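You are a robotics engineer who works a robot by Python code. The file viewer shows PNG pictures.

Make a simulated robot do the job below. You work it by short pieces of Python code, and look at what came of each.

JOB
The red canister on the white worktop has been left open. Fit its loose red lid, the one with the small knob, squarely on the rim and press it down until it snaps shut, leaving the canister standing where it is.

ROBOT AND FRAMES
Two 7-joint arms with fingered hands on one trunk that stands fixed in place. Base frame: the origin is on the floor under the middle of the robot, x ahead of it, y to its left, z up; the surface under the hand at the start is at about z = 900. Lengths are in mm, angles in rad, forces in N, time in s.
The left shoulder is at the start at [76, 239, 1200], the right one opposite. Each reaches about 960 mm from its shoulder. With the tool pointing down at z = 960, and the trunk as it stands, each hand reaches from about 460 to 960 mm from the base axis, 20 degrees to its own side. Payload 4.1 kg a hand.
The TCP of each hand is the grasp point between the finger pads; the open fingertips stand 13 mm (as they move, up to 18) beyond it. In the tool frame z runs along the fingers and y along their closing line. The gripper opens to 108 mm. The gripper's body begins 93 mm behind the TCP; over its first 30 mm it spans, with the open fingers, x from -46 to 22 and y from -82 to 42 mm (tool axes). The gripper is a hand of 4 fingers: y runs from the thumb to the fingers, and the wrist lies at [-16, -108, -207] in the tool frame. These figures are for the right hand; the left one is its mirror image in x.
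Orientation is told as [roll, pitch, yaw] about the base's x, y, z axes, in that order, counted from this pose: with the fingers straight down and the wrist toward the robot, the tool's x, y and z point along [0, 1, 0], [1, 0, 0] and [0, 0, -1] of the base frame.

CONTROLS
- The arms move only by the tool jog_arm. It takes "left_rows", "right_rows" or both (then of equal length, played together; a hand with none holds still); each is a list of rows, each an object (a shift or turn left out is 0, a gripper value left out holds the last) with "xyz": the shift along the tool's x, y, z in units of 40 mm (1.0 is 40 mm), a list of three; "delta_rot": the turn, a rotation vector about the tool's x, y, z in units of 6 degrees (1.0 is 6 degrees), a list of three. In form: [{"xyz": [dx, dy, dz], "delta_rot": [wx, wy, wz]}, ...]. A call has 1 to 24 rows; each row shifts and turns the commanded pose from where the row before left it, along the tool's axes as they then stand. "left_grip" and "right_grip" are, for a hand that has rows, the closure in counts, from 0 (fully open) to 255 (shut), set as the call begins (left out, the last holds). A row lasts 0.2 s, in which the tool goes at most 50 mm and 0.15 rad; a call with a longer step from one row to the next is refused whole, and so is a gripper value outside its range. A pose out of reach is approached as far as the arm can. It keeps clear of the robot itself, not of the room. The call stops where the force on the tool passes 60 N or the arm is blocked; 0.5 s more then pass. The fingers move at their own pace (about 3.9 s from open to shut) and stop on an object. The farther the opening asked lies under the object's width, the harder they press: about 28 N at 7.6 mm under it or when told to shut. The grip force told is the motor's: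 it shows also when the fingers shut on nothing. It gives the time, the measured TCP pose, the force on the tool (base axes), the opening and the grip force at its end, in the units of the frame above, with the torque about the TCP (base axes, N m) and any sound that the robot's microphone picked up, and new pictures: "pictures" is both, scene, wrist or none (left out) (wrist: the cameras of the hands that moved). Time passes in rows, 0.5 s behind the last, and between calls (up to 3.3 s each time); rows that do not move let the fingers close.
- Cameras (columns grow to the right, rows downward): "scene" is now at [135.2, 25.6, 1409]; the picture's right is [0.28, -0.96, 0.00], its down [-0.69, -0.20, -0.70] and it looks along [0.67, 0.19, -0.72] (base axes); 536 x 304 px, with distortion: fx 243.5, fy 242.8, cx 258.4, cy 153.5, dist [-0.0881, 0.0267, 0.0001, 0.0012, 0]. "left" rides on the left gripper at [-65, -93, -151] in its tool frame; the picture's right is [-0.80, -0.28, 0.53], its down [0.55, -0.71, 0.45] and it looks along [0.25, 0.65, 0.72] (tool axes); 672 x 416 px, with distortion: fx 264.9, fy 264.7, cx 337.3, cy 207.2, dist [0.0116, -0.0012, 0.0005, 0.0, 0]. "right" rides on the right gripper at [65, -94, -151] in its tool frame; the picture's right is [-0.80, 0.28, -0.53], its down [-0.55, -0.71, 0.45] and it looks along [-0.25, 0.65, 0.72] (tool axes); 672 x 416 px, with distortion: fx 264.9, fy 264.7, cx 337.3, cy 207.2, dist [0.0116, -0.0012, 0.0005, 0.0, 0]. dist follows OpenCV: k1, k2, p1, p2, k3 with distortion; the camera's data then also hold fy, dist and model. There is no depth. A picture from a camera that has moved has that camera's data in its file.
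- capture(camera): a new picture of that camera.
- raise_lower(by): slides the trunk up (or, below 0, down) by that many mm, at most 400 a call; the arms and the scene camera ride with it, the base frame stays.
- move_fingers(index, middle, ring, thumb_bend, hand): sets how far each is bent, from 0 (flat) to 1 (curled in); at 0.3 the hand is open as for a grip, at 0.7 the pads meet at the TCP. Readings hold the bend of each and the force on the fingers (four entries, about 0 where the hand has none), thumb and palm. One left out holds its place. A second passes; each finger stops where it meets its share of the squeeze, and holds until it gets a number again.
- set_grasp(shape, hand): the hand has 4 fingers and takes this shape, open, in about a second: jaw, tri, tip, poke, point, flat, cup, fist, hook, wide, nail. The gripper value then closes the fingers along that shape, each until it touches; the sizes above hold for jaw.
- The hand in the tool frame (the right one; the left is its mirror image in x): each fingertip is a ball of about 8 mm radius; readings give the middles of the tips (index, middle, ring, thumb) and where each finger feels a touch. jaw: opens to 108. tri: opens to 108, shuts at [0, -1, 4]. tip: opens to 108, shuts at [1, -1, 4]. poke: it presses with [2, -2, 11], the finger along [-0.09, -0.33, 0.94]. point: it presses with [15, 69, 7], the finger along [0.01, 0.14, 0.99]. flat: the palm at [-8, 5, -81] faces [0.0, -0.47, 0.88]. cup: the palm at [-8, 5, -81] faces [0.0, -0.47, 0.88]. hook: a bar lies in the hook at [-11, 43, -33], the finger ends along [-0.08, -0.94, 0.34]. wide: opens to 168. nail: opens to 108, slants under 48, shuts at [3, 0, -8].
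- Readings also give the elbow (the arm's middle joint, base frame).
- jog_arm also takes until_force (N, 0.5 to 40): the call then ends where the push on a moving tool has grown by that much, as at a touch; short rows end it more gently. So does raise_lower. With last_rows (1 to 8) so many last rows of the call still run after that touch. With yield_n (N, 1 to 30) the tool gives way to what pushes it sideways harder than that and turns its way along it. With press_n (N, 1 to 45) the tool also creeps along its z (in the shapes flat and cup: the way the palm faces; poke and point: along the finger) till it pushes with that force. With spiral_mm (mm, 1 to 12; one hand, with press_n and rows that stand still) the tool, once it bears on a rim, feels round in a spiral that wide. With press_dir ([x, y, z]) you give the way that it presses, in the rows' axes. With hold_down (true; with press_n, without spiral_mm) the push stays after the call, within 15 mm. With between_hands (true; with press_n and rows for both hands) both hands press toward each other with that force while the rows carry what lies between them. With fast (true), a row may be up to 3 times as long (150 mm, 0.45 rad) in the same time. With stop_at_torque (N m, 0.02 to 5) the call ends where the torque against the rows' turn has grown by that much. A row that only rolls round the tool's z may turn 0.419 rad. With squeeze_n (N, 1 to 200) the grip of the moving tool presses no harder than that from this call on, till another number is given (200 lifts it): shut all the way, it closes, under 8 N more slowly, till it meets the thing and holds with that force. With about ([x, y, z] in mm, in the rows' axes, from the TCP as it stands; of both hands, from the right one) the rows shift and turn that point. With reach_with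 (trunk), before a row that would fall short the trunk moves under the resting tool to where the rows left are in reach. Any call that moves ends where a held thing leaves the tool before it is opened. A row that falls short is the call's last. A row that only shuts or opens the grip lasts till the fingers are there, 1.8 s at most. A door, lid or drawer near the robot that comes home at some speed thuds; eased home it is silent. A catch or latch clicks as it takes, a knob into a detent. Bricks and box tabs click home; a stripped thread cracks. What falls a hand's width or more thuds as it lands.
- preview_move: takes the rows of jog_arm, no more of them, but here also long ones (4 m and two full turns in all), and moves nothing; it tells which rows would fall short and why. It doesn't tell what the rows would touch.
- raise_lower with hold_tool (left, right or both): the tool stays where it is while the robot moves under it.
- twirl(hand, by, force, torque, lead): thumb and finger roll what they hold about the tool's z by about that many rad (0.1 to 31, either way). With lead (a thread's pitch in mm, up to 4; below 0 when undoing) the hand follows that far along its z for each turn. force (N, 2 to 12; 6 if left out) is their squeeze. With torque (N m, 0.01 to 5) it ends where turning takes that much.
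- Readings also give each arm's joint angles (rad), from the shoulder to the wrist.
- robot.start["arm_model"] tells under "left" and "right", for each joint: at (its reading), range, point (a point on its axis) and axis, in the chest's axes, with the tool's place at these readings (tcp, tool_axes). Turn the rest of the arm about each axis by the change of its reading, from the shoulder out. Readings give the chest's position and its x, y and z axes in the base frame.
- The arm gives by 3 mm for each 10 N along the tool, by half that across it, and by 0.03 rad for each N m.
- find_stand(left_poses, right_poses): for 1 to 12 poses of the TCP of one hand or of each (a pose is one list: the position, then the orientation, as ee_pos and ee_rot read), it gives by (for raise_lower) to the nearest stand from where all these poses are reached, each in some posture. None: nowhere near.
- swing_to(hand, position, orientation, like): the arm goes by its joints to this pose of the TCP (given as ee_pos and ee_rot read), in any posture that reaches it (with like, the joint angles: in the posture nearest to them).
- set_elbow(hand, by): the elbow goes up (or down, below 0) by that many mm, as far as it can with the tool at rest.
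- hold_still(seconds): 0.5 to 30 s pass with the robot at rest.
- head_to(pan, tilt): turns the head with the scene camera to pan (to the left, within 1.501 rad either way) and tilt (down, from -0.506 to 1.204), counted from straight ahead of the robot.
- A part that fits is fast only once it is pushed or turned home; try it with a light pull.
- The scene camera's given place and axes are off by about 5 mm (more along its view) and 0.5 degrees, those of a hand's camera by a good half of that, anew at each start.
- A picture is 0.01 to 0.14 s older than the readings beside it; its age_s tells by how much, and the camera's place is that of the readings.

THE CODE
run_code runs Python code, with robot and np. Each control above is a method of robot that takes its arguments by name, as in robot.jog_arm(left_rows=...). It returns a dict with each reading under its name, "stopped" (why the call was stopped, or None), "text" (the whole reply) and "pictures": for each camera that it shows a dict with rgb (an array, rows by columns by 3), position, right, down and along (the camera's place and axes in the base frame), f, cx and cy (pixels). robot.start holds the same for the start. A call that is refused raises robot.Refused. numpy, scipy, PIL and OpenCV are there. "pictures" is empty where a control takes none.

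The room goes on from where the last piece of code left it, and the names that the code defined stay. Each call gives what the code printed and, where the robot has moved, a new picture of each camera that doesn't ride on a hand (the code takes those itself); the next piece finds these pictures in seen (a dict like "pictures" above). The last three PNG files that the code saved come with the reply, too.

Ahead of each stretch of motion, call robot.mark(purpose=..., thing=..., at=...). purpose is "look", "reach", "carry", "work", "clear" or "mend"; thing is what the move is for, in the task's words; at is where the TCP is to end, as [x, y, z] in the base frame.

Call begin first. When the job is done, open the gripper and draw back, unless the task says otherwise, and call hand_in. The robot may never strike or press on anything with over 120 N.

Request:
begin()

```text
The code runs in /workdir/runs/start0.
time: 0.0
left_ee_pos: [494.4, 469.7, 1211.0]
left_ee_rot: [-0.002, 0.0, -0.001]
left_ft_force: [0.5, -0.1, 1.0]
left_wrist_torque: [0.05, -0.02, -0.01]
left_grip_width: 107.6
left_finger_force: 0.0
left_shape: jaw
left_bend: [0.3, 0.3, 0.3, 0.3]
left_finger forces: [0.0, 0.0, 0.0, 0.1, 0.0, 0.0]
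left_fingertips: [[-8.2, 61.2, 4.1], [10.0, 63.2, 4.6], [28.1, 61.6, 0.2], [6.1, -61.2, 1.9]]
left_joint angles: [0.258, 1.595, 0.382, 2.183, 1.546, -1.567, 0.688]
left_elbow: [128.5, 617.4, 1231.7]
right_ee_pos: [641.0, -21.4, 1171.7]
right_ee_rot: [-0.001, 0.001, 0.002]
right_ft_force: [-0.1, -0.7, 0.7]
right_wrist_torque: [-0.01, -0.02, 0.01]
right_grip_width: 107.8
right_finger_force: 0.0
right_shape: jaw
right_bend: [0.3, 0.3, 0.3, 0.3]
right_finger forces: [0.1, 0.1, 0.0, 0.0, 0.1, 0.1]
right_fingertips: [[9.1, 61.8, 4.0], [-10.1, 61.4, 4.3], [-28.2, 61.6, -0.3], [-7.2, -61.1, 2.4]]
right_joint angles: [1.702, 0.77, -1.087, 1.588, -1.916, 1.578, -1.991]
right_elbow: [443.7, -356.1, 1324.8]
trunk travel left (down, up): [-706.0, 234.0]
chest position: [4.8, 2.0, 1199.5]
chest axes: [[1.0, 0.0, -0.0036], [0.0, 1.0, -0.0016], [0.0036, 0.0016, 1.0]]
head pan, tilt: [0.283, 0.794]
at 0 s; pictures: scene
```

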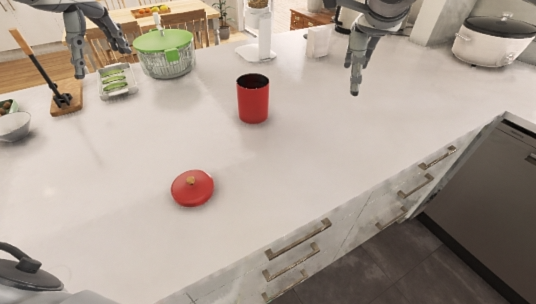

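```python
from PIL import Image
import cv2, json
print(robot.start.keys())
print(robot.start['arm_model'])
P={}
for c in ['scene','left','right']:
    r=robot.capture(camera=c)
    p=r['pictures'][c]; P[c]=p
    print(c,{k:v for k,v in p.items() if k!='rgb'})
    im=Image.fromarray(p['rgb']); s=3 if c=='scene' else 2
    im.resize((im.width*s,im.height*s),Image.LANCZOS).save(c+'0.png')
```

```text
dict_keys(['stopped', 'text', 'time', 'left_ee_pos', 'left_ee_rot', 'left_ft_force', 'left_wrist_torque', 'left_grip_width', 'left_finger_force', 'left_shape', 'left_bend', 'left_finger forces', 'left_fingertips', 'left_joint angles', 'left_elbow', 'right_ee_pos', 'right_ee_rot', 'right_ft_force', 'right_wrist_torque', 'right_grip_width', 'right_finger_force', 'right_shape', 'right_bend', 'right_finger forces', 'right_fingertips', 'right_joint angles', 'right_elbow', 'trunk travel left (down, up)', 'chest position', 'chest axes', 'head pan, tilt', 'pictures', 'arm_model'])
{'left': {'at': [0.25901, 1.59453, 0.38205, 2.18376, 1.54689, -1.56643, 0.68818], 'range': [[-1.15192, 2.96706], [-0.40143, 2.56563], [-2.56563, 2.56563], [0.03491, 2.51327], [-2.86234, 2.86234], [-2.00713, 2.00713], [-3.00197, 3.00197]], 'point': [[65.6, 163.7, 0.8], [71.2, 237.1, 1.6], [79.2, 351.6, 5.6], [123.2, 616.4, 33.4], [204.7, 573.5, 94.0], [376.1, 481.0, 223.4], [409.4, 481.1, 179.7]], 'axis': [[0.0011, -0.9549, -0.2971], [0.9657, -0.0761, 0.2481], [-0.0697, -0.997, -0.0343], [0.592, -0.0136, -0.8059], [-0.6167, 0.6361, -0.4638], [-0.5046, -0.7716, -0.3873], [-0.6069, -0.002, 0.7948]], 'slides': [False, False, False, False, False, False, False], 'tcp': [485.6, 465.3, 17.1], 'tool_axes': [[-0.0002, 1.0, 0.0024], [1.0, 0.0002, 0.0063], [0.0063, 0.0024, -1.0]]}, 'right': {'at': [1.70152, 0.76986, -1.08682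, 1.58808, -1.91585, 1.57778, -1.99212], 'range': [[-1.15192, 2.96706], [-0.40143, 2.56563], [-2.56563, 2.56563], [0.03491, 2.51327], [-2.86234, 2.86234], [-2.00713, 2.00713], [-3.00197, 3.00197]], 'point': [[65.6, -167.6, 0.3], [87.1, -234.0, 23.7], [188.5, -279.8, 52.1], [435.8, -358.0, 126.6], [497.7, -273.8, 161.6], [522.3, -42.3, 183.0], [555.7, -42.2, 139.3]], 'axis': [[-0.0011, -0.9558, 0.294], [0.1338, -0.2914, -0.9472], [0.8832, -0.3986, 0.2474], [-0.3276, -0.1467, 0.9333], [0.3204, 0.9121, 0.2558], [-0.7256, 0.4099, -0.5527], [0.6067, 0.0022, -0.7949]], 'slides': [False, False, False, False, False, False, False], 'tcp': [631.8, -25.5, -23.2], 'tool_axes': [[-0.0006, 1.0, 0.0023], [1.0, 0.0006, 0.0061], [0.0061, 0.0023, -1.0]]}}
scene {'position': array([ 135.2,   25.6, 1409. ]), 'right': array([ 2.790e-01, -9.603e-01,  6.000e-04]), 'down': array([-0.6869, -0.2   , -0.6986]), 'along': array([ 0.671 ,  0.1946, -0.7155]), 'f': 243.5, 'cx': 258.4, 'cy': 153.5, 'fy': 242.8, 'dist': array([-0.0881,  0.0267,  0.0001,  0.0012,  0.    ]), 'model': 'radial', 'age_s': 0.022}
left {'position': array([ 401.1,  406.2, 1362.1]), 'right': array([-0.2841, -0.7981, -0.5313]), 'down': array([-0.7061,  0.549 , -0.4471]), 'along': array([ 0.6486,  0.2481, -0.7196]), 'f': 264.9, 'cx': 337.3, 'cy': 207.2, 'fy': 264.7, 'dist': array([ 0.0116, -0.0012,  0.0005,  0.    ,  0.    ]), 'model': 'radial', 'age_s': 0.027}
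right {'position': array([ 547.5,   43.8, 1322.2]), 'right': array([ 0.2829, -0.7971,  0.5335]), 'down': array([-0.7063, -0.5494, -0.4464]), 'along': array([ 0.6489, -0.2505, -0.7184]), 'f': 264.9, 'cx': 337.3, 'cy': 207.2, 'fy': 264.7, 'dist': array([ 0.0116, -0.0012,  0.0005,  0.    ,  0.    ]), 'model': 'radial', 'age_s': 0.041}
at 0 s; pictures: scene0.png, left0.png, right0.png
```

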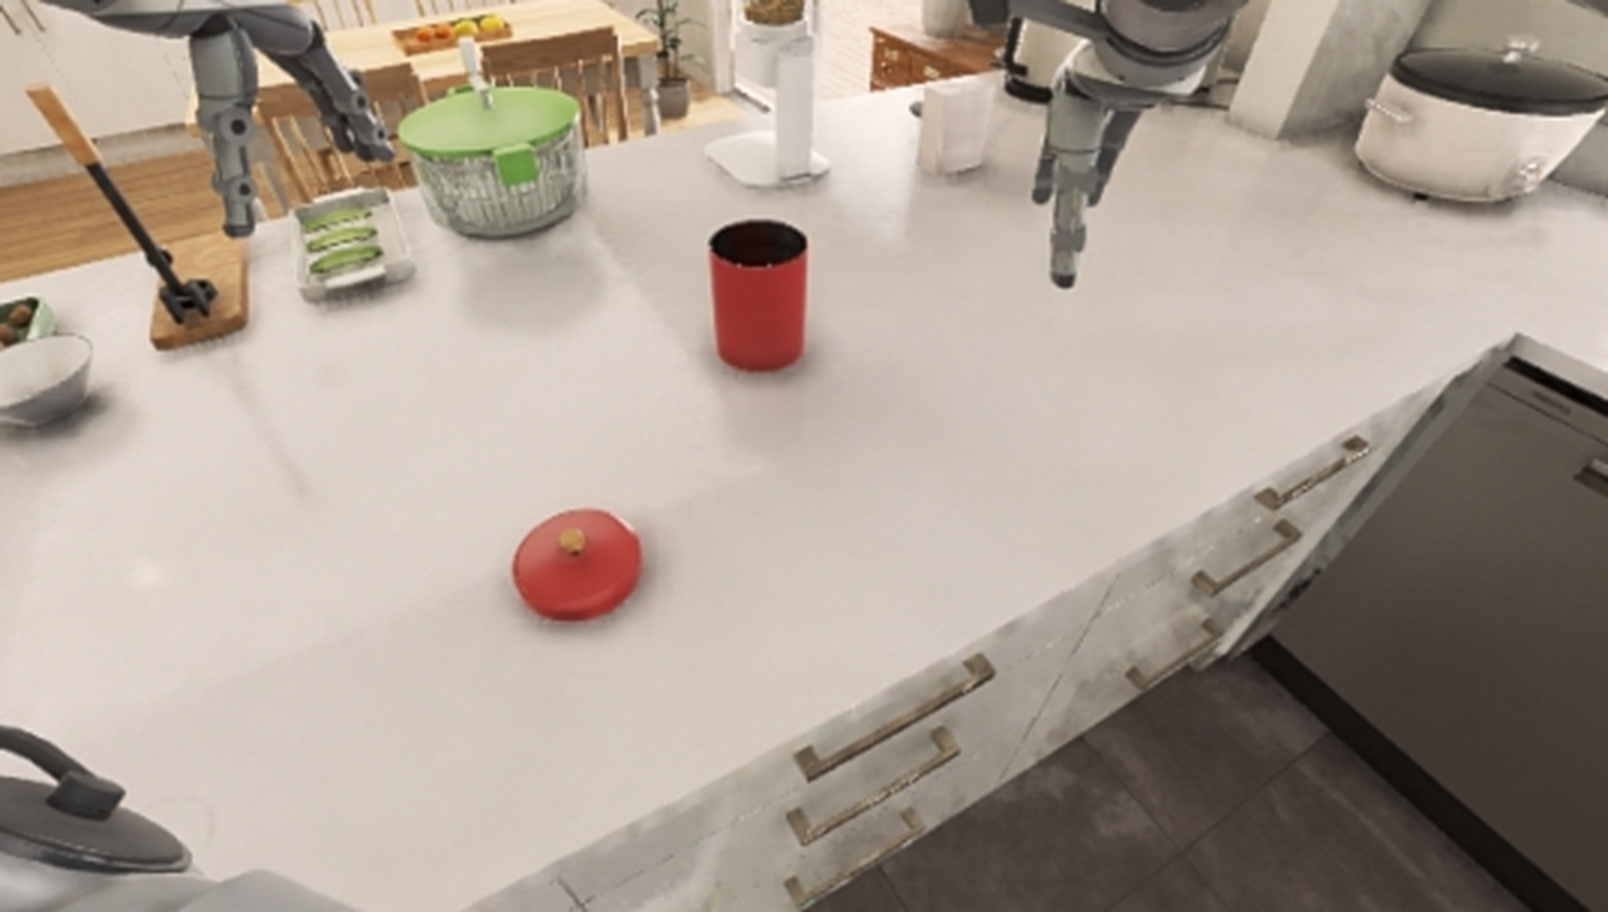

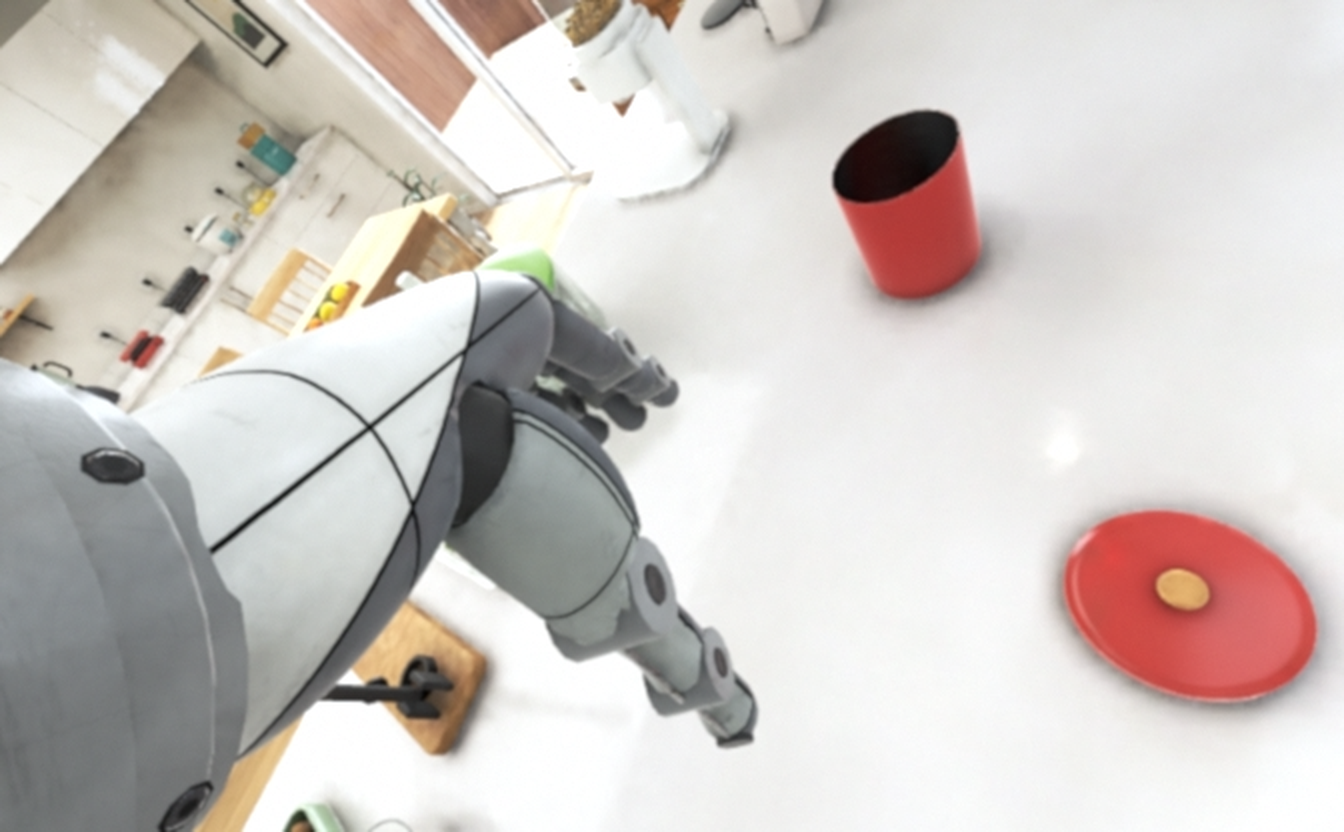

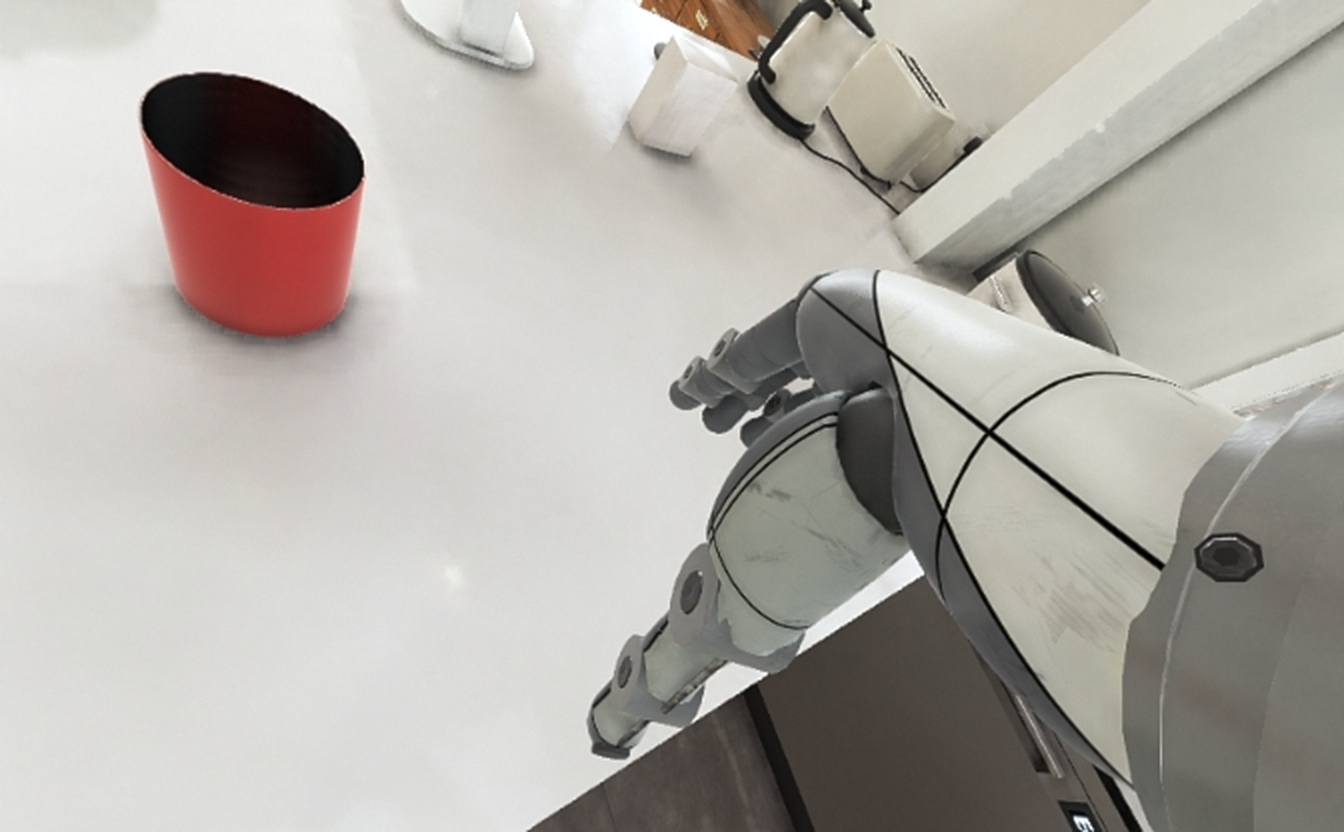

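```python
from scipy.optimize import least_squares
from scipy.spatial.transform import Rotation as Rot
def K(p): return np.array([[p['f'],0,p['cx']],[0,p['fy'],p['cy']],[0,0,1.]])
def Rc(p):
    M=np.array([p['right'],p['down'],p['along']],float)
    u,s,v=np.linalg.svd(M); return u@v
def proj(p,X):
    X=np.atleast_2d(np.array(X,float)); c=(X-p['position'])@Rc(p).T
    uv,_=cv2.projectPoints(c.reshape(-1,1,3),np.zeros(3),np.zeros(3),K(p),np.array(p['dist'],float)); return uv.reshape(-1,2)
def ray(p,uv):
    uv=np.array(uv,float).reshape(-1,1,2)
    n=cv2.undistortPointsIter(uv,K(p),np.array(p['dist'],float),None,None,(3,50,1e-9)).reshape(-1,2)
    d=np.c_[n,np.ones(len(n))]@Rc(p); return d/np.linalg.norm(d,axis=1)[:,None]
def onz(p,uv,z):
    d=ray(p,uv); return p['position']+d*((z-p['position'][2])/d[:,2])[:,None]
def tri(obs):
    A=np.zeros((3,3));b=np.zeros(3);L=[]
    for p,uv in obs:
        d=ray(p,uv)[0];M=np.eye(3)-np.outer(d,d);A+=M;b+=M@p['position'];L.append((M,p['position']))
    X=np.linalg.solve(A,b); return X,[float(np.linalg.norm(M@(X-o))) for M,o in L]
def crop(p,box,s,name=None,pts=None):
    im=Image.fromarray(p['rgb']).crop(box); im=im.resize((im.width*s,im.height*s),Image.BICUBIC)
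    a=np.array(im)
    if pts is not None:
        for u,v in pts:
            cv2.circle(a,(int(round((u+.5-box[0])*s-.5)),int(round((v+.5-box[1])*s-.5))),1,(0,255,255),-1)
    if name: Image.fromarray(a).save(name)
    return a
def avg(c,n=6):
    L=[robot.capture(camera=c)['pictures'][c] for i in range(n)]
    p=dict(L[-1]); p['rgb']=np.clip(np.mean([q['rgb'].astype(float) for q in L],0)+.5,0,255).astype(np.uint8); return p
for c in P: P[c]=avg(c)
a=crop(P['scene'],(160,158,225,218),10);b=crop(P['scene'],(222,67,287,127),10)
Image.fromarray(np.hstack([a,b])).save('a.png')
a=crop(P['left'],(520,240,670,360),6);b=crop(P['left'],(400,40,510,160),6)
Image.fromarray(np.hstack([a,b])).save('b.png')
crop(P['right'],(50,20,210,185),6,'c.png')
print(tri([(P['scene'],(190.3,179.5)),(P['left'],(591,294.5))]))
```

```text
(array([450.98162719, 299.18381297, 923.30102695]), [2.4266261064398957, 2.4266261064397154])
at 0 s; pictures: a.png, b.png, c.png
```

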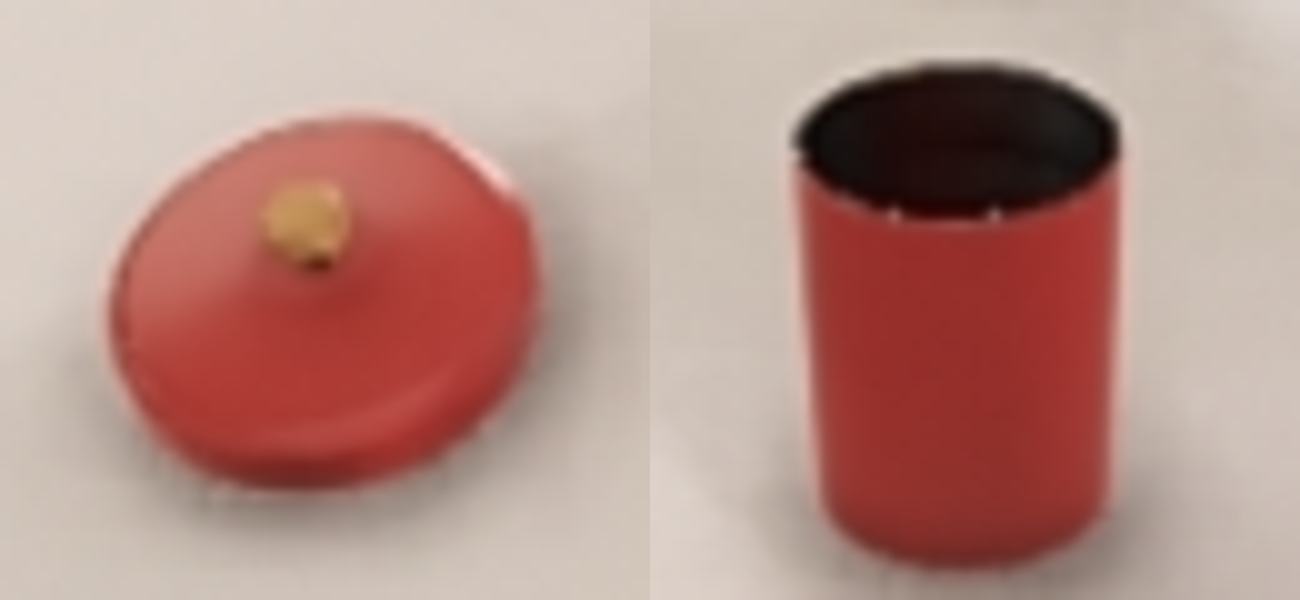

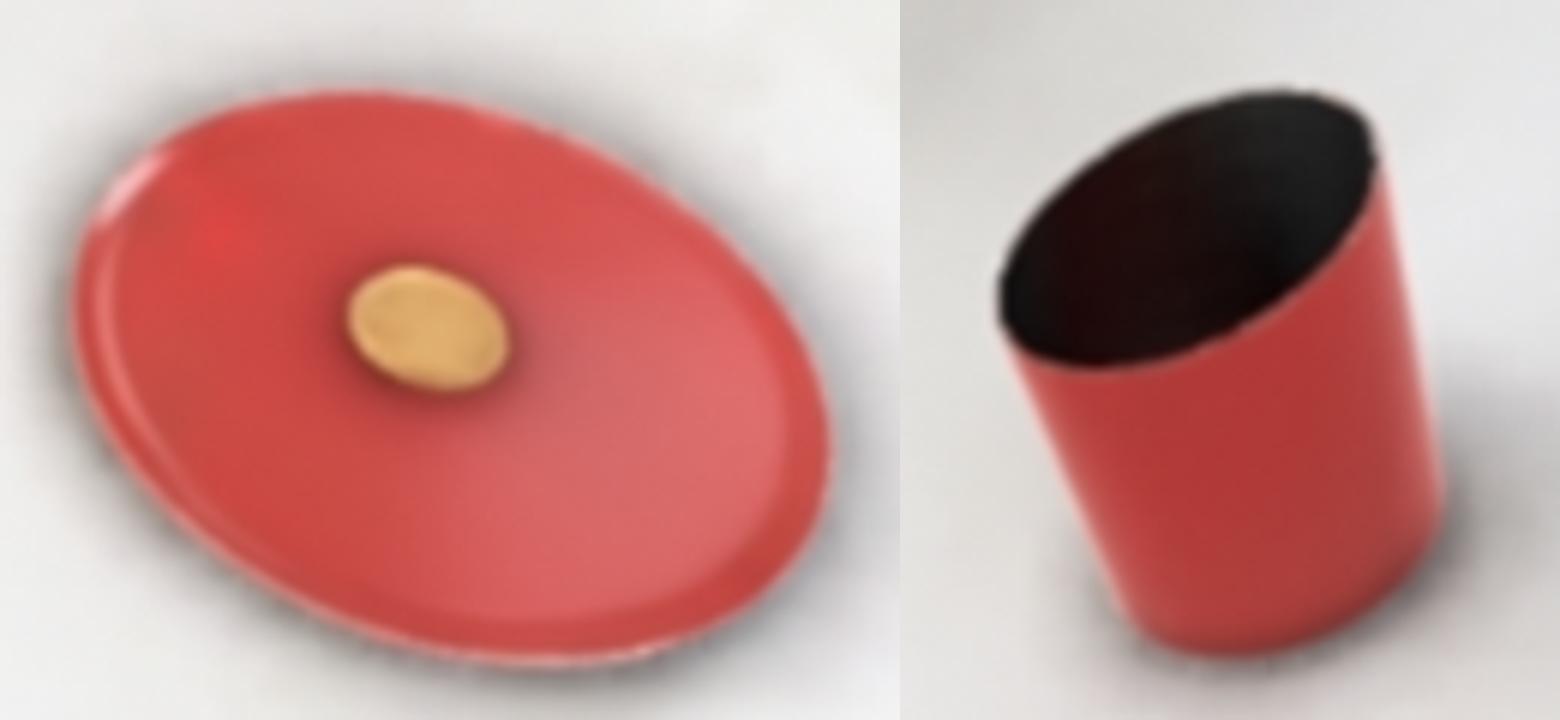

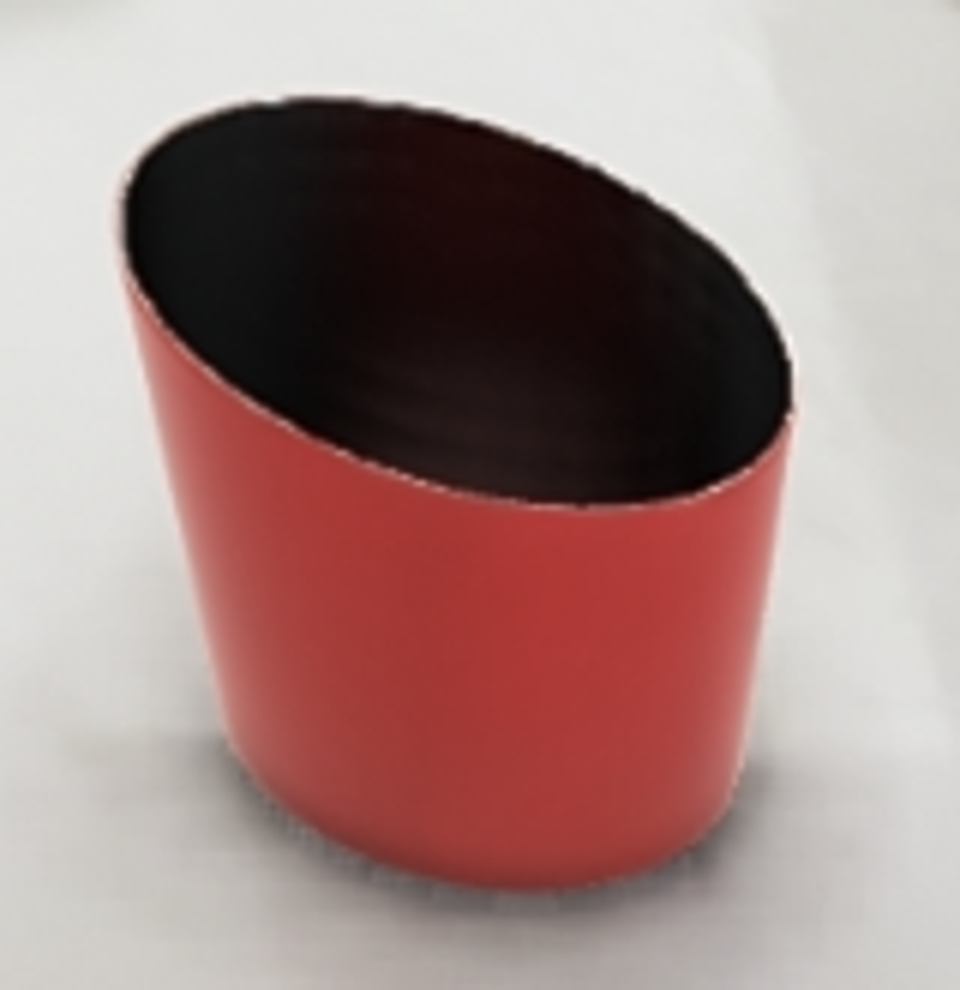

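```python
from scipy import ndimage as ndi
def contour(field,thr,seed,s=6):
    F=cv2.resize(field.astype(np.float32),None,fx=s,fy=s,interpolation=cv2.INTER_CUBIC)
    m=F>thr; lab,n=ndi.label(m); k=lab[int((seed[1]+.5)*s),int((seed[0]+.5)*s)]
    assert k>0
    m=ndi.binary_fill_holes(lab==k)
    cs,_=cv2.findContours(m.astype(np.uint8),cv2.RETR_EXTERNAL,cv2.CHAIN_APPROX_NONE)
    c=max(cs,key=len).reshape(-1,2)[::4]
    return (c+.5)/s-.5
def ch(p): 
    a=p['rgb'].astype(float); return a[...,0],a[...,1],a[...,2]
rim={}
for c,seed in [('scene',(253,81)),('left',(448,78)),('right',(125,70))]:
    R,G,B=ch(P[c]); rim[c]=contour(-R,-100,seed)
def fitc(obs,x0,z=None):
    def f(x):
        zz=x[3] if z is None else z
        return np.concatenate([(np.linalg.norm(onz(p,uv,zz)[:,:2]-x[:2],axis=1)-x[2])/np.sqrt(len(uv))*10 for p,uv in obs])
    r=least_squares(f,x0 if z is None else x0[:3],loss='soft_l1'); return r.x.round(1),np.std(r.fun).round(2)
print('rim',fitc([(P[c],rim[c]) for c in rim],[750,220,50,1030]))
for a,b in [('left','right'),('scene','left'),('scene','right')]:
    print(a,b,fitc([(P[c],rim[c]) for c in (a,b)],[750,220,50,1030]))
for z in (1010,1020,1030):
  for c in rim: print(z,c,fitc([(P[c],rim[c])],[750,220,50,1030],z))
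lid={};knob={};body={}
for c,seed,ks in [('scene',(195,192),(190,180)),('left',(570,300),(591,294))]:
    R,G,B=ch(P[c]); lid[c]=contour(R-(G+B)/2,55,seed); knob[c]=contour(G-B,32,ks)
print('lid',fitc([(P[c],lid[c]) for c in lid],[450,300,50,910]))
print('knob',fitc([(P[c],knob[c]) for c in lid],[450,300,10,930]))
for z in (900,910,920,930):
  for c in lid: print(z,c,fitc([(P[c],lid[c])],[450,300,50,910],z),fitc([(P[c],knob[c])],[450,300,10,910],z))
```

```text
rim (array([ 801.6,  249.7,   50.7, 1033.7]), np.float64(6.25))
left right (array([ 800. ,  250. ,   50.4, 1035.8]), np.float64(0.48))
scene left (array([ 824.5,  240.4,   52.6, 1014.5]), np.float64(2.99))
scene right (array([ 819.8,  264.6,   55. , 1013.7]), np.float64(5.74))
1010 scene (array([826.2, 246.8,  51. ]), np.float64(1.05))
1010 left (array([831.1, 237.6,  53.6]), np.float64(0.35))
1010 right (array([823.1, 268.6,  55.7]), np.float64(0.18))
1020 scene (array([808.9, 241.3,  49.7]), np.float64(1.02))
1020 left (array([818.9, 242.3,  52.1]), np.float64(0.34))
1020 right (array([814.3, 261.4,  53.9]), np.float64(0.17))
1030 scene (array([791.6, 235.7,  48.5]), np.float64(0.99))
1030 left (array([806.7, 247.1,  50.5]), np.float64(0.33))
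1030 right (array([805.5, 254.2,  52.1]), np.float64(0.17))
lid (array([450.5, 299.5,  58.4, 893.6]), np.float64(0.96))
knob (array([450.3, 300.4,  11.6, 923.7]), np.float64(2.03))
900 scene (array([448.2, 295. ,  58.5]), np.float64(1.41)) (array([468.3, 312. ,  11.6]), np.float64(1.71))
900 left (array([449.2, 301.2,  57.3]), np.float64(0.24)) (array([452.2, 295. ,  12. ]), np.float64(0.29))
910 scene (array([442. , 289.7,  57.4]), np.float64(1.38)) (array([461.7, 306.4,  11.4]), np.float64(1.67))
910 left (array([448.1, 303.5,  56.1]), np.float64(0.24)) (array([451.1, 297.4,  11.7]), np.float64(0.29))
920 scene (array([435.9, 284.4,  56.2]), np.float64(1.35)) (array([455.2, 300.7,  11.2]), np.float64(1.64))
920 left (array([447.1, 305.7,  54.8]), np.float64(0.23)) (array([450. , 299.8,  11.5]), np.float64(0.28))
930 scene (array([429.7, 279.1,  55.1]), np.float64(1.33)) (array([448.6, 295.1,  10.9]), np.float64(1.61))
930 left (array([446.1, 308. ,  53.6]), np.float64(0.23)) (array([448.9, 302.3,  11.2]), np.float64(0.27))
at 0 s; pictures: none, as the robot has not moved
```

```python
R0=np.array([[0,1,0],[1,0,0],[0,0,-1.]]).T
def RT(rpy): return Rot.from_euler('xyz',rpy).as_matrix()@R0
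S=dict(robot.start)
def rows_from(poses,p0,r0):
    rows=[];p=np.array(p0,float);R=RT(r0)
    for q,rpy in poses:
        q=np.array(q,float);Q=RT(rpy)
        rows.append({'xyz':(R.T@(q-p)/40).tolist(),'delta_rot':(Rot.from_matrix(R.T@Q).as_rotvec()/np.radians(6)).tolist()});p,R=q,Q
    return rows
def bez(ctrl,r0,r1,n):
    from math import comb
    ctrl=np.array(ctrl,float);m=len(ctrl)-1
    T=np.linspace(0,1,400);C=sum(comb(m,i)*((T**i)*((1-T)**(m-i)))[:,None]*ctrl[i] for i in range(m+1))
    L=np.r_[0,np.cumsum(np.linalg.norm(np.diff(C,axis=0),axis=1))]+T*1e-9
    out=[]
    for k in range(1,n+1):
        t=k/n;s=t*t*(3-2*t)
        out.append((np.array([np.interp(s*L[-1],L,C[:,j]) for j in range(3)]),np.array(r0)+(np.array(r1)-np.array(r0))*s))
    return out
for yaw in (0,-0.3,-0.6):
    rows=rows_from([([450,300,990],[0,0,yaw]),([450,300,925],[0,0,yaw]),([480,300,1080],[0,0,yaw]),([800,250,1110],[0,0,yaw]),([800,250,1050],[0,0,yaw])],S['left_ee_pos'],S['left_ee_rot'])
    r=robot.preview_move(left_rows=rows);print(yaw,r['text'])
# canister silhouette -> base height
def silres(p,uv,circs):
    th=np.linspace(0,2*np.pi,120,endpoint=False)
    pts=np.vstack([np.c_[x+r*np.cos(th),y+r*np.sin(th),np.full(len(th),z)] for x,y,r,z in circs])
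    from scipy.spatial import ConvexHull
    h=ConvexHull(proj(p,pts)); return (uv@h.equations[:,:2].T+h.equations[:,2]).max(1)
for c,seed in [('scene',(253,105)),('left',(460,120)),('right',(130,130))]:
    R,G,B=ch(P[c]); body[c]=contour(np.maximum((R-G)/50,(255-G)/150),1,seed)
def f(x,cs):
    return np.concatenate([silres(P[c],body[c],[(x[0],x[1],x[2],x[3]),(x[0],x[1],x[4],x[5])]) for c in cs])
r=least_squares(f,[800,250,52,1035,50,900],args=(['left','right'],),loss='soft_l1',f_scale=.5);print(r.x.round(1),r.fun.std())
```

```text
0 left hand would fall short: row 1, 2, 3, 4, 5 (row 1: joint 1, 4 at its end (1 is at the shoulder); short by 100.0 mm and 0.0 rad; another posture of the arm reaches the last pose; with reach_with the robot looks for a place from which the rows are in reach)
left fingertips at the last pose, as now bent (base frame): [[860.0, 240.0, 1047.0], [861.0, 259.0, 1047.0], [861.0, 277.0, 1051.0], [738.0, 256.0, 1049.0]]
-0.3 left hand would fall short: row 1, 4, 5 (row 1: joint 1, 4 at its end (1 is at the shoulder); short by 60.0 mm and 0.07 rad; another posture of the arm reaches the last pose; with reach_with the robot looks for a place from which the rows are in reach)
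left fingertips at the last pose, as now bent (base frame): [[854.0, 223.0, 1047.0], [861.0, 241.0, 1047.0], [866.0, 258.0, 1051.0], [743.0, 274.0, 1049.0]]
-0.6 left hand would fall short: row 4, 5 (row 4: joint 1, 2 at its end (1 is at the shoulder); short by 120.0 mm and 0.0 rad; another posture of the arm reaches the last pose; with reach_with the robot looks for a place from which the rows are in reach)
left fingertips at the last pose, as now bent (base frame): [[844.0, 207.0, 1047.0], [856.0, 223.0, 1047.0], [866.0, 237.0, 1051.0], [752.0, 289.0, 1049.0]]
[ 799.9  249.5   51.4 1035.9   51.4  895.7] 0.6413249600729682
at 0 s; pictures: scene
```

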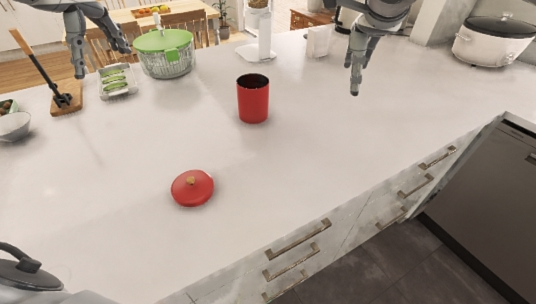

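```python
AM=robot.start['arm_model']
def fk(h,q,S=S,full=False):
    m=AM[h];R=np.eye(3);t=np.zeros(3);pts=[]
    for i in range(7):
        a=np.array(m['axis'][i]);a/=np.linalg.norm(a);p=np.array(m['point'][i])
        pts.append(R@p+t)
        Q=Rot.from_rotvec(a*(q[i]-m['at'][i])).as_matrix()
        t=R@(p-Q@p)+t;R=R@Q
    C=np.array(S['chest axes']).T;o=np.array(S['chest position'])
    X=C@(R@np.array(m['tcp'])+t)+o;RR=C@R@np.array(m['tool_axes']).T
    return (X,RR,np.array(pts)@C.T+o) if full else (X,RR)
print(fk('left',S['left_joint angles'],full=True))
def ik(h,pos,rpy,q0,w=1e-3):
    lo,hi=np.array(AM[h]['range']).T
    def f(q):
        X,R=fk(h,q);return np.r_[(X-pos)/100,Rot.from_matrix(R@RT(rpy).T).as_rotvec(),w*(q-q0)]
    r=least_squares(f,np.clip(q0,lo+1e-3,hi-1e-3),bounds=(lo,hi));return r.x,np.linalg.norm(r.fun[:6])
for y1,y2 in [(-0.6,0),(-0.6,-0.3),(-0.8,-0.3),(-0.8,0),(-1.0,-0.5),(-1.0,0),(-0.6,0.3),(-1.0,-1.0),(-1.3,-0.7)]:
    rows=rows_from([([450,300,990],[0,0,y1]),([450,300,915],[0,0,y1]),([480,300,1020],[0,0,y1]),([680,270,1110],[0,0,(y1+2*y2)/3]),([800,250,1110],[0,0,y2]),([800,250,1040],[0,0,y2])],S['left_ee_pos'],S['left_ee_rot'])
    r=robot.preview_move(left_rows=rows);print(y1,y2,r['text'].split('\n')[0])
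print(r.keys())
```

```text
(array([ 490.44973745,  467.95816677, 1213.90912221]), array([[-0.0017065 ,  1.00002319,  0.00183232],
       [ 1.00000117,  0.00172417,  0.00176152],
       [ 0.00175962,  0.00183486, -1.00002725]]), array([[  70.40288   ,  165.70128   , 1199.80192   ],
       [  75.98448486,  239.10422925, 1200.45892191],
       [  83.95509665,  353.61220134, 1204.29151991],
       [ 127.97196516,  618.46248447, 1231.58755172],
       [ 209.79388602,  575.74297476, 1291.88136853],
       [ 381.84734848,  483.62541928, 1420.68747203],
       [ 414.95196665,  483.74770834, 1376.8388302 ]]))
-0.6 0 left hand would fall short: row 5, 6 (row 5: joint 1, 2 at its end (1 is at the shoulder); short by 103.0 mm and 0.175 rad; another posture of the arm reaches the last pose; with reach_with the robot looks for a place from which the rows are in reach)
-0.6 -0.3 left hand would fall short: row 5, 6 (row 5: joint 2, 7 at its end (1 is at the shoulder); short by 121.0 mm and 0.105 rad; another posture of the arm reaches the last pose; with reach_with the robot looks for a place from which the rows are in reach)
-0.8 -0.3 every row is in reach
-0.8 0 every row is in reach
-1.0 -0.5 every row is in reach
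-1.0 0 every row is in reach
-0.6 0.3 left hand would fall short: row 5, 6 (row 5: joint 1, 2 at its end (1 is at the shoulder); short by 111.0 mm and 0.262 rad; another posture of the arm reaches the last pose; with reach_with the robot looks for a place from which the rows are in reach)
-1.0 -1.0 every row is in reach
-1.3 -0.7 every row is in reach
dict_keys(['stopped', 'text', 'every row is in reach', 'left fingertips at the last pose, as now bent (base frame)', 'pictures'])
at 0 s; pictures: scene
```

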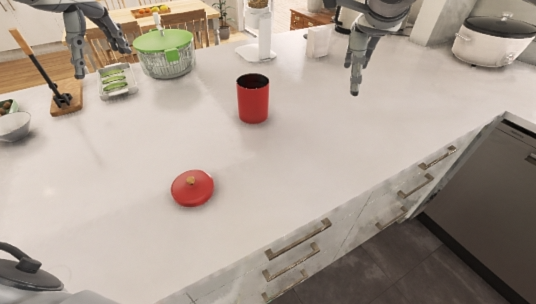

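```python
print(onz(P['scene'],[(25,272)],950),onz(P['scene'],[(25,272)],1050))
for y1,y2 in [(-0.9,-0.5),(-0.9,-0.9)]:
    q=np.array(S['left_joint angles']);p=S['left_ee_pos'];rr=S['left_ee_rot']
    for tgt,y in [([450,300,990],y1),([450,300,915],y1),([480,300,1020],y1),([800,250,1110],y2),([800,250,1050],y2)]:
        for pp,r_ in bez([p,tgt],rr,[0,0,y],12):
            q,e=ik('left',pp,r_,q,1e-2)
        p,rr=tgt,[0,0,y]
        print(tgt,y,q.round(2),round(e,4),fk('left',q,full=True)[2][3].round())
path=bez([S['left_ee_pos'],[450,300,1110],[450,300,985]],S['left_ee_rot'],[0,0,-0.9],14)
rows=rows_from(path,S['left_ee_pos'],S['left_ee_rot'])
print(max(np.linalg.norm(r['xyz'])*40 for r in rows))
rows2=rows_from(path+[([450,300,915],[0,0,-.9]),([480,300,1020],[0,0,-.9]),([680,270,1110],[0,0,-.7]),([800,250,1110],[0,0,-.6]),([800,250,1040],[0,0,-.6])],S['left_ee_pos'],S['left_ee_rot'])
print(robot.preview_move(left_rows=rows2)['text'])
```

```text
[[143.96151887 484.55625722 950.        ]] [[ 142.05269123  384.56578724 1050.        ]]
[450, 300, 990] -0.9 [ 0.17  1.2   0.01  2.49  1.43 -1.33  0.07] 0.0 [ 145.  593. 1068.]
[450, 300, 915] -0.9 [ 0.07  1.1  -0.11  2.45  1.24 -1.26 -0.02] 0.0 [ 121.  578. 1025.]
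[480, 300, 1020] -0.9 [ 0.32  1.2  -0.03  2.41  1.5  -1.37  0.08] 0.0 [ 181.  590. 1083.]
[800, 250, 1110] -0.5 [ 1.19  0.76 -0.54  1.36  1.14 -1.45  0.13] 0.0 [ 425.  416. 1159.]
[800, 250, 1050] -0.5 [ 1.09  0.75 -0.56  1.39  1.09 -1.37  0.13] 0.0 [ 415.  421. 1123.]
[450, 300, 990] -0.9 [ 0.17  1.2   0.01  2.49  1.43 -1.33  0.07] 0.0 [ 145.  593. 1068.]
[450, 300, 915] -0.9 [ 0.07  1.1  -0.11  2.45  1.24 -1.26 -0.02] 0.0 [ 121.  578. 1025.]
[480, 300, 1020] -0.9 [ 0.32  1.2  -0.03  2.41  1.5  -1.37  0.08] 0.0 [ 181.  590. 1083.]
[800, 250, 1110] -0.9 [ 1.26  0.74 -0.5   1.16  1.38 -1.49 -0.37] 0.0 [ 436.  401. 1178.]
[800, 250, 1050] -0.9 [ 1.16  0.72 -0.51  1.2   1.35 -1.42 -0.38] 0.0 [ 427.  406. 1142.]
31.897935520798846
left hand would fall short: row 17, 18, 19 (row 17: joint 1, 2 at its end (1 is at the shoulder); short by 4.0 mm and 0.0 rad; another posture of the arm reaches the last pose; with reach_with the robot looks for a place from which the rows are in reach)
left fingertips at the last pose, as now bent (base frame): [[844.0, 207.0, 1037.0], [856.0, 223.0, 1037.0], [866.0, 237.0, 1041.0], [752.0, 289.0, 1039.0]]
at 0 s; pictures: scene
```

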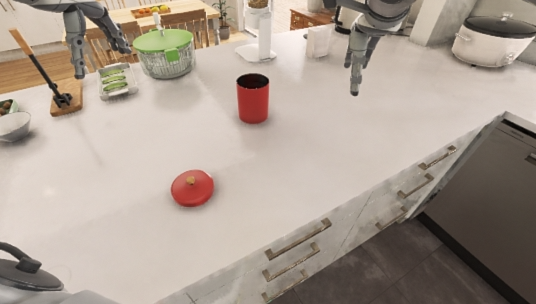

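```python
crop(P['scene'],(0,220,150,304),8,'a.png')
for uv in [(0,258),(62,286),(0,245),(30,266),(0,283)]:
    print(uv,[onz(P['scene'],[uv],z)[0].round() for z in (900,950,1000)])
def whole(y1,y2,show=True):
    path=bez([S['left_ee_pos'],[450,300,1110],[450,300,985]],S['left_ee_rot'],[0,0,y1],12)
    path+=[([450,300,918],[0,0,y1])]
    path+=bez([[450,300,918],[450,300,1100],[600,280,1110],[800,250,1100]],[0,0,y1],[0,0,y2],10)+[([800,250,1040],[0,0,y2])]
    r=robot.preview_move(left_rows=rows_from(path,S['left_ee_pos'],S['left_ee_rot']));print(y1,y2,r['text'].split('\n')[0][:140])
for y1 in (-0.8,-1.0,-1.1,-1.2,-1.3,-1.5):
    whole(y1,-0.7)
```

```text
(0, 258) [array([150., 615., 900.]), array([149., 557., 950.]), array([ 147.,  499., 1000.])]
(62, 286) [array([148., 437., 900.]), array([147., 397., 950.]), array([ 145.,  356., 1000.])]
(0, 245) [array([171., 644., 900.]), array([168., 584., 950.]), array([ 164.,  523., 1000.])]
(30, 266) [array([157., 535., 900.]), array([155., 485., 950.]), array([ 153.,  435., 1000.])]
(0, 283) [array([114., 564., 900.]), array([116., 511., 950.]), array([ 118.,  458., 1000.])]
-0.8 -0.7 left hand would fall short: row 20, 21, 22, 23, 24 (row 20: joint 1, 2 at its end (1 is at the shoulder); short by 29.0 mm and 0.0 rad; anot
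-1.0 -0.7 every row is in reach
-1.1 -0.7 every row is in reach
-1.2 -0.7 every row is in reach
-1.3 -0.7 every row is in reach
-1.5 -0.7 every row is in reach
at 0 s; pictures: scene, a.png
```

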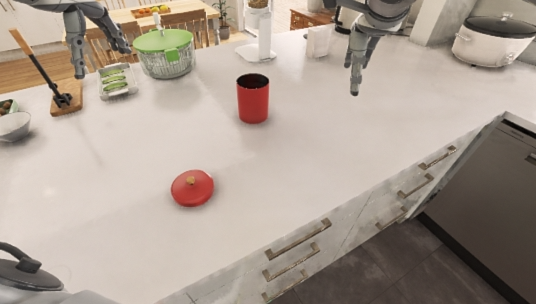

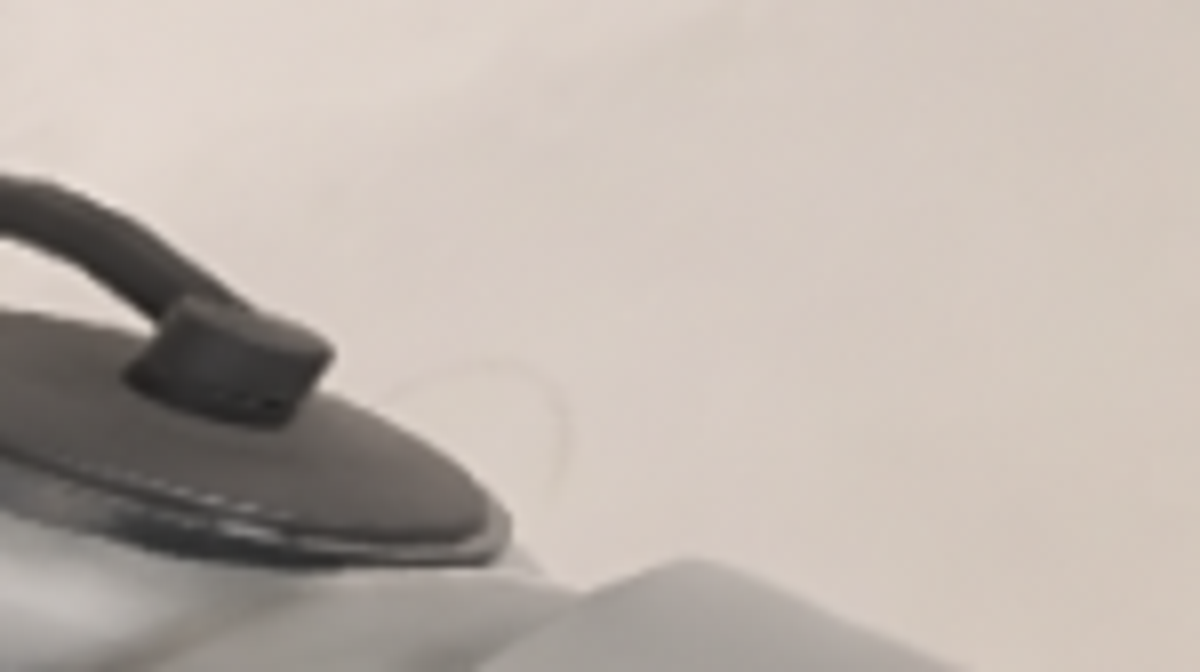

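```python
def show(r):
    for k in ['stopped','time','left_ee_pos','left_ee_rot','left_ft_force','left_wrist_torque','left_grip_width','left_finger_force','left_finger forces','left_fingertips','left_joint angles','left_elbow']:
        if k in r: print(k,r[k])
    for k in r:
        if k not in robot.start: print(k,r[k])
def go(path,**kw):
    global S
    r=robot.jog_arm(left_rows=rows_from(path,S['left_ee_pos'],S['left_ee_rot']),**kw)
    S={**S,**r};show(r);return r
Y1=-1.15
robot.mark(purpose='reach',thing='knob of the red lid',at=[450,300,922])
r=robot.set_grasp(shape='tri',hand='left');S={**S,**r}
r=go(bez([S['left_ee_pos'],[450,300,1100],[450,300,975]],S['left_ee_rot'],[0,0,Y1],14),left_grip=120)
L1=avg('left');S1=avg('scene');St1=dict(S)
crop(L1,(0,0,672,416),2,'a.png');crop(S1,(120,110,280,230),6,'b.png');
```

```text
stopped None
time 4.9
left_ee_pos [448.7, 299.1, 975.2]
left_ee_rot [0.004, 0.0, -1.146]
left_ft_force [0.3, -0.1, -0.4]
left_wrist_torque [0.01, 0.02, -0.02]
left_grip_width 57.0
left_finger_force 0.0
left_finger forces [0.1, 0.0, 0.0, 0.1, 0.0, 0.1]
left_fingertips [[-9.4, 36.0, 4.3], [10.3, 36.1, 3.9], [27.2, -8.1, -59.1], [4.2, -36.3, 2.9]]
left_joint angles [0.192, 1.196, -0.007, 2.424, 1.593, -1.332, -0.213]
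left_elbow [150.0, 592.9, 1069.6]
left joints allow a turn about the tool's z of [3.316, -0.175]
at 5 s; pictures: scene, a.png, b.png
```

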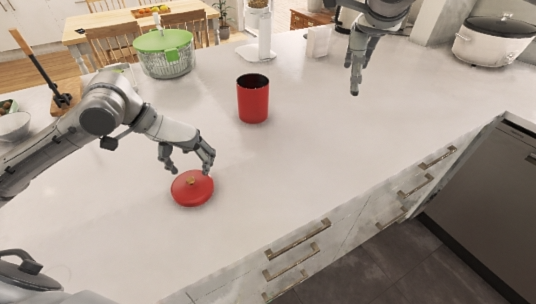

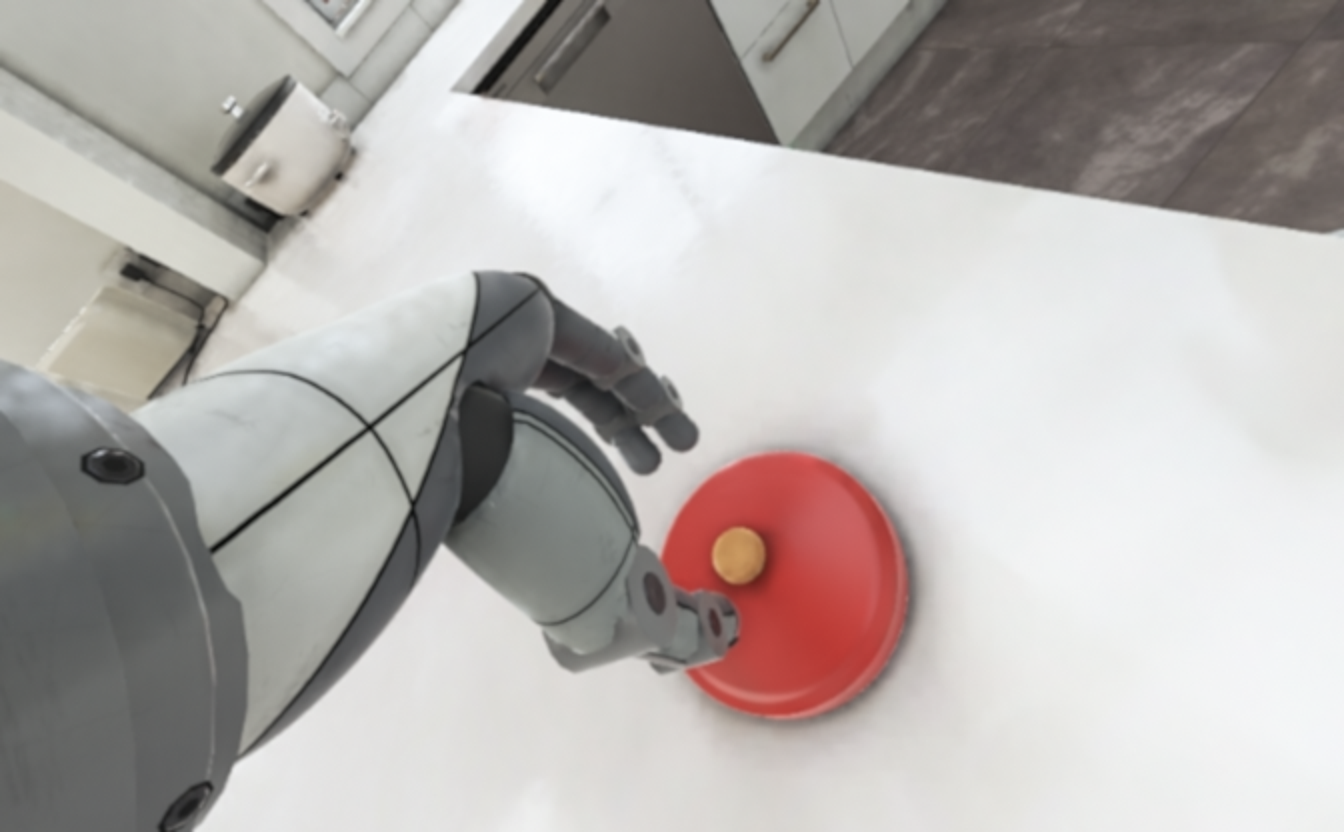

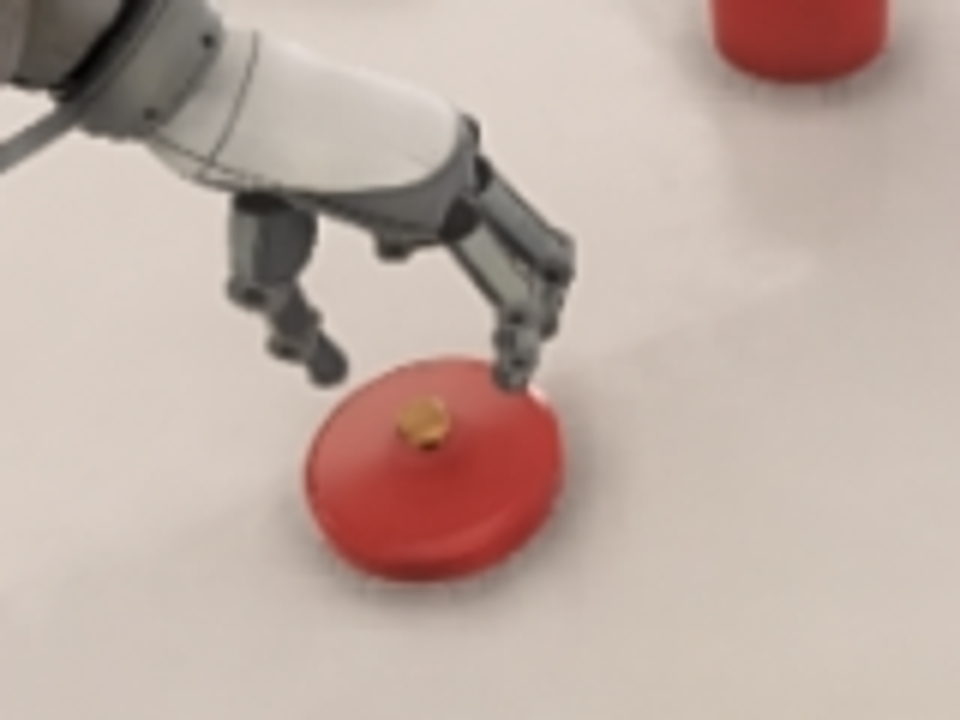

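```python
R,G,B=ch(L1);lid1=contour(R-(G+B)/2,55,(420,290));kn1=contour(G-B,32,(369,278))
lid1=lid1[~((lid1[:,0]<375)&(lid1[:,1]>272)&(lid1[:,1]<342))]
print('knob',fitc([(P['left'],knob['left']),(L1,kn1)],[450,300,10,930]))
for z in (925,930,935,940): print(z,fitc([(L1,kn1)],[450,300,10,930],z),fitc([(P['left'],knob['left'])],[450,300,10,930],z))
def f(x):
    cs=[(x[0],x[1],x[2],x[3]),(x[0],x[1],x[2],x[4])]
    return np.r_[silres(L1,lid1,cs),silres(P['left'],lid['left'],cs)]
r=least_squares(f,[450,300,56,900,912],loss='soft_l1',f_scale=.5);print(r.x.round(1),r.fun.std())
def tips(S): return np.array(S['left_fingertips'])@RT(S['left_ee_rot']).T+S['left_ee_pos']
crop(L1,(295,195,470,375),6,'a.png',proj(L1,tips(S)))
crop(S1,(150,140,230,220),10,'b.png',proj(S1,tips(S)));
print(L1['position'],S1['position'],S['chest position'])
```

```text
knob (array([447.6, 301.2,  11.3, 935.6]), np.float64(1.52))
925 (array([452.5, 296.2,  11.6]), np.float64(0.31)) (array([449.5, 301.1,  11.3]), np.float64(0.28))
930 (array([450. , 297.7,  11.3]), np.float64(0.3)) (array([448.9, 302.3,  11.2]), np.float64(0.27))
935 (array([447.5, 299.1,  11. ]), np.float64(0.29)) (array([448.4, 303.5,  11.1]), np.float64(0.27))
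940 (array([444.9, 300.6,  10.7]), np.float64(0.29)) (array([447.8, 304.7,  11. ]), np.float64(0.27))
[447.9 299.8  55.4 894.1 910.1] 1.52994448002293
[ 350.7  356.5 1126.5] [ 135.3   25.2 1408.8] [4.8, 1.6, 1199.2]
at 5 s; pictures: a.png, b.png
```

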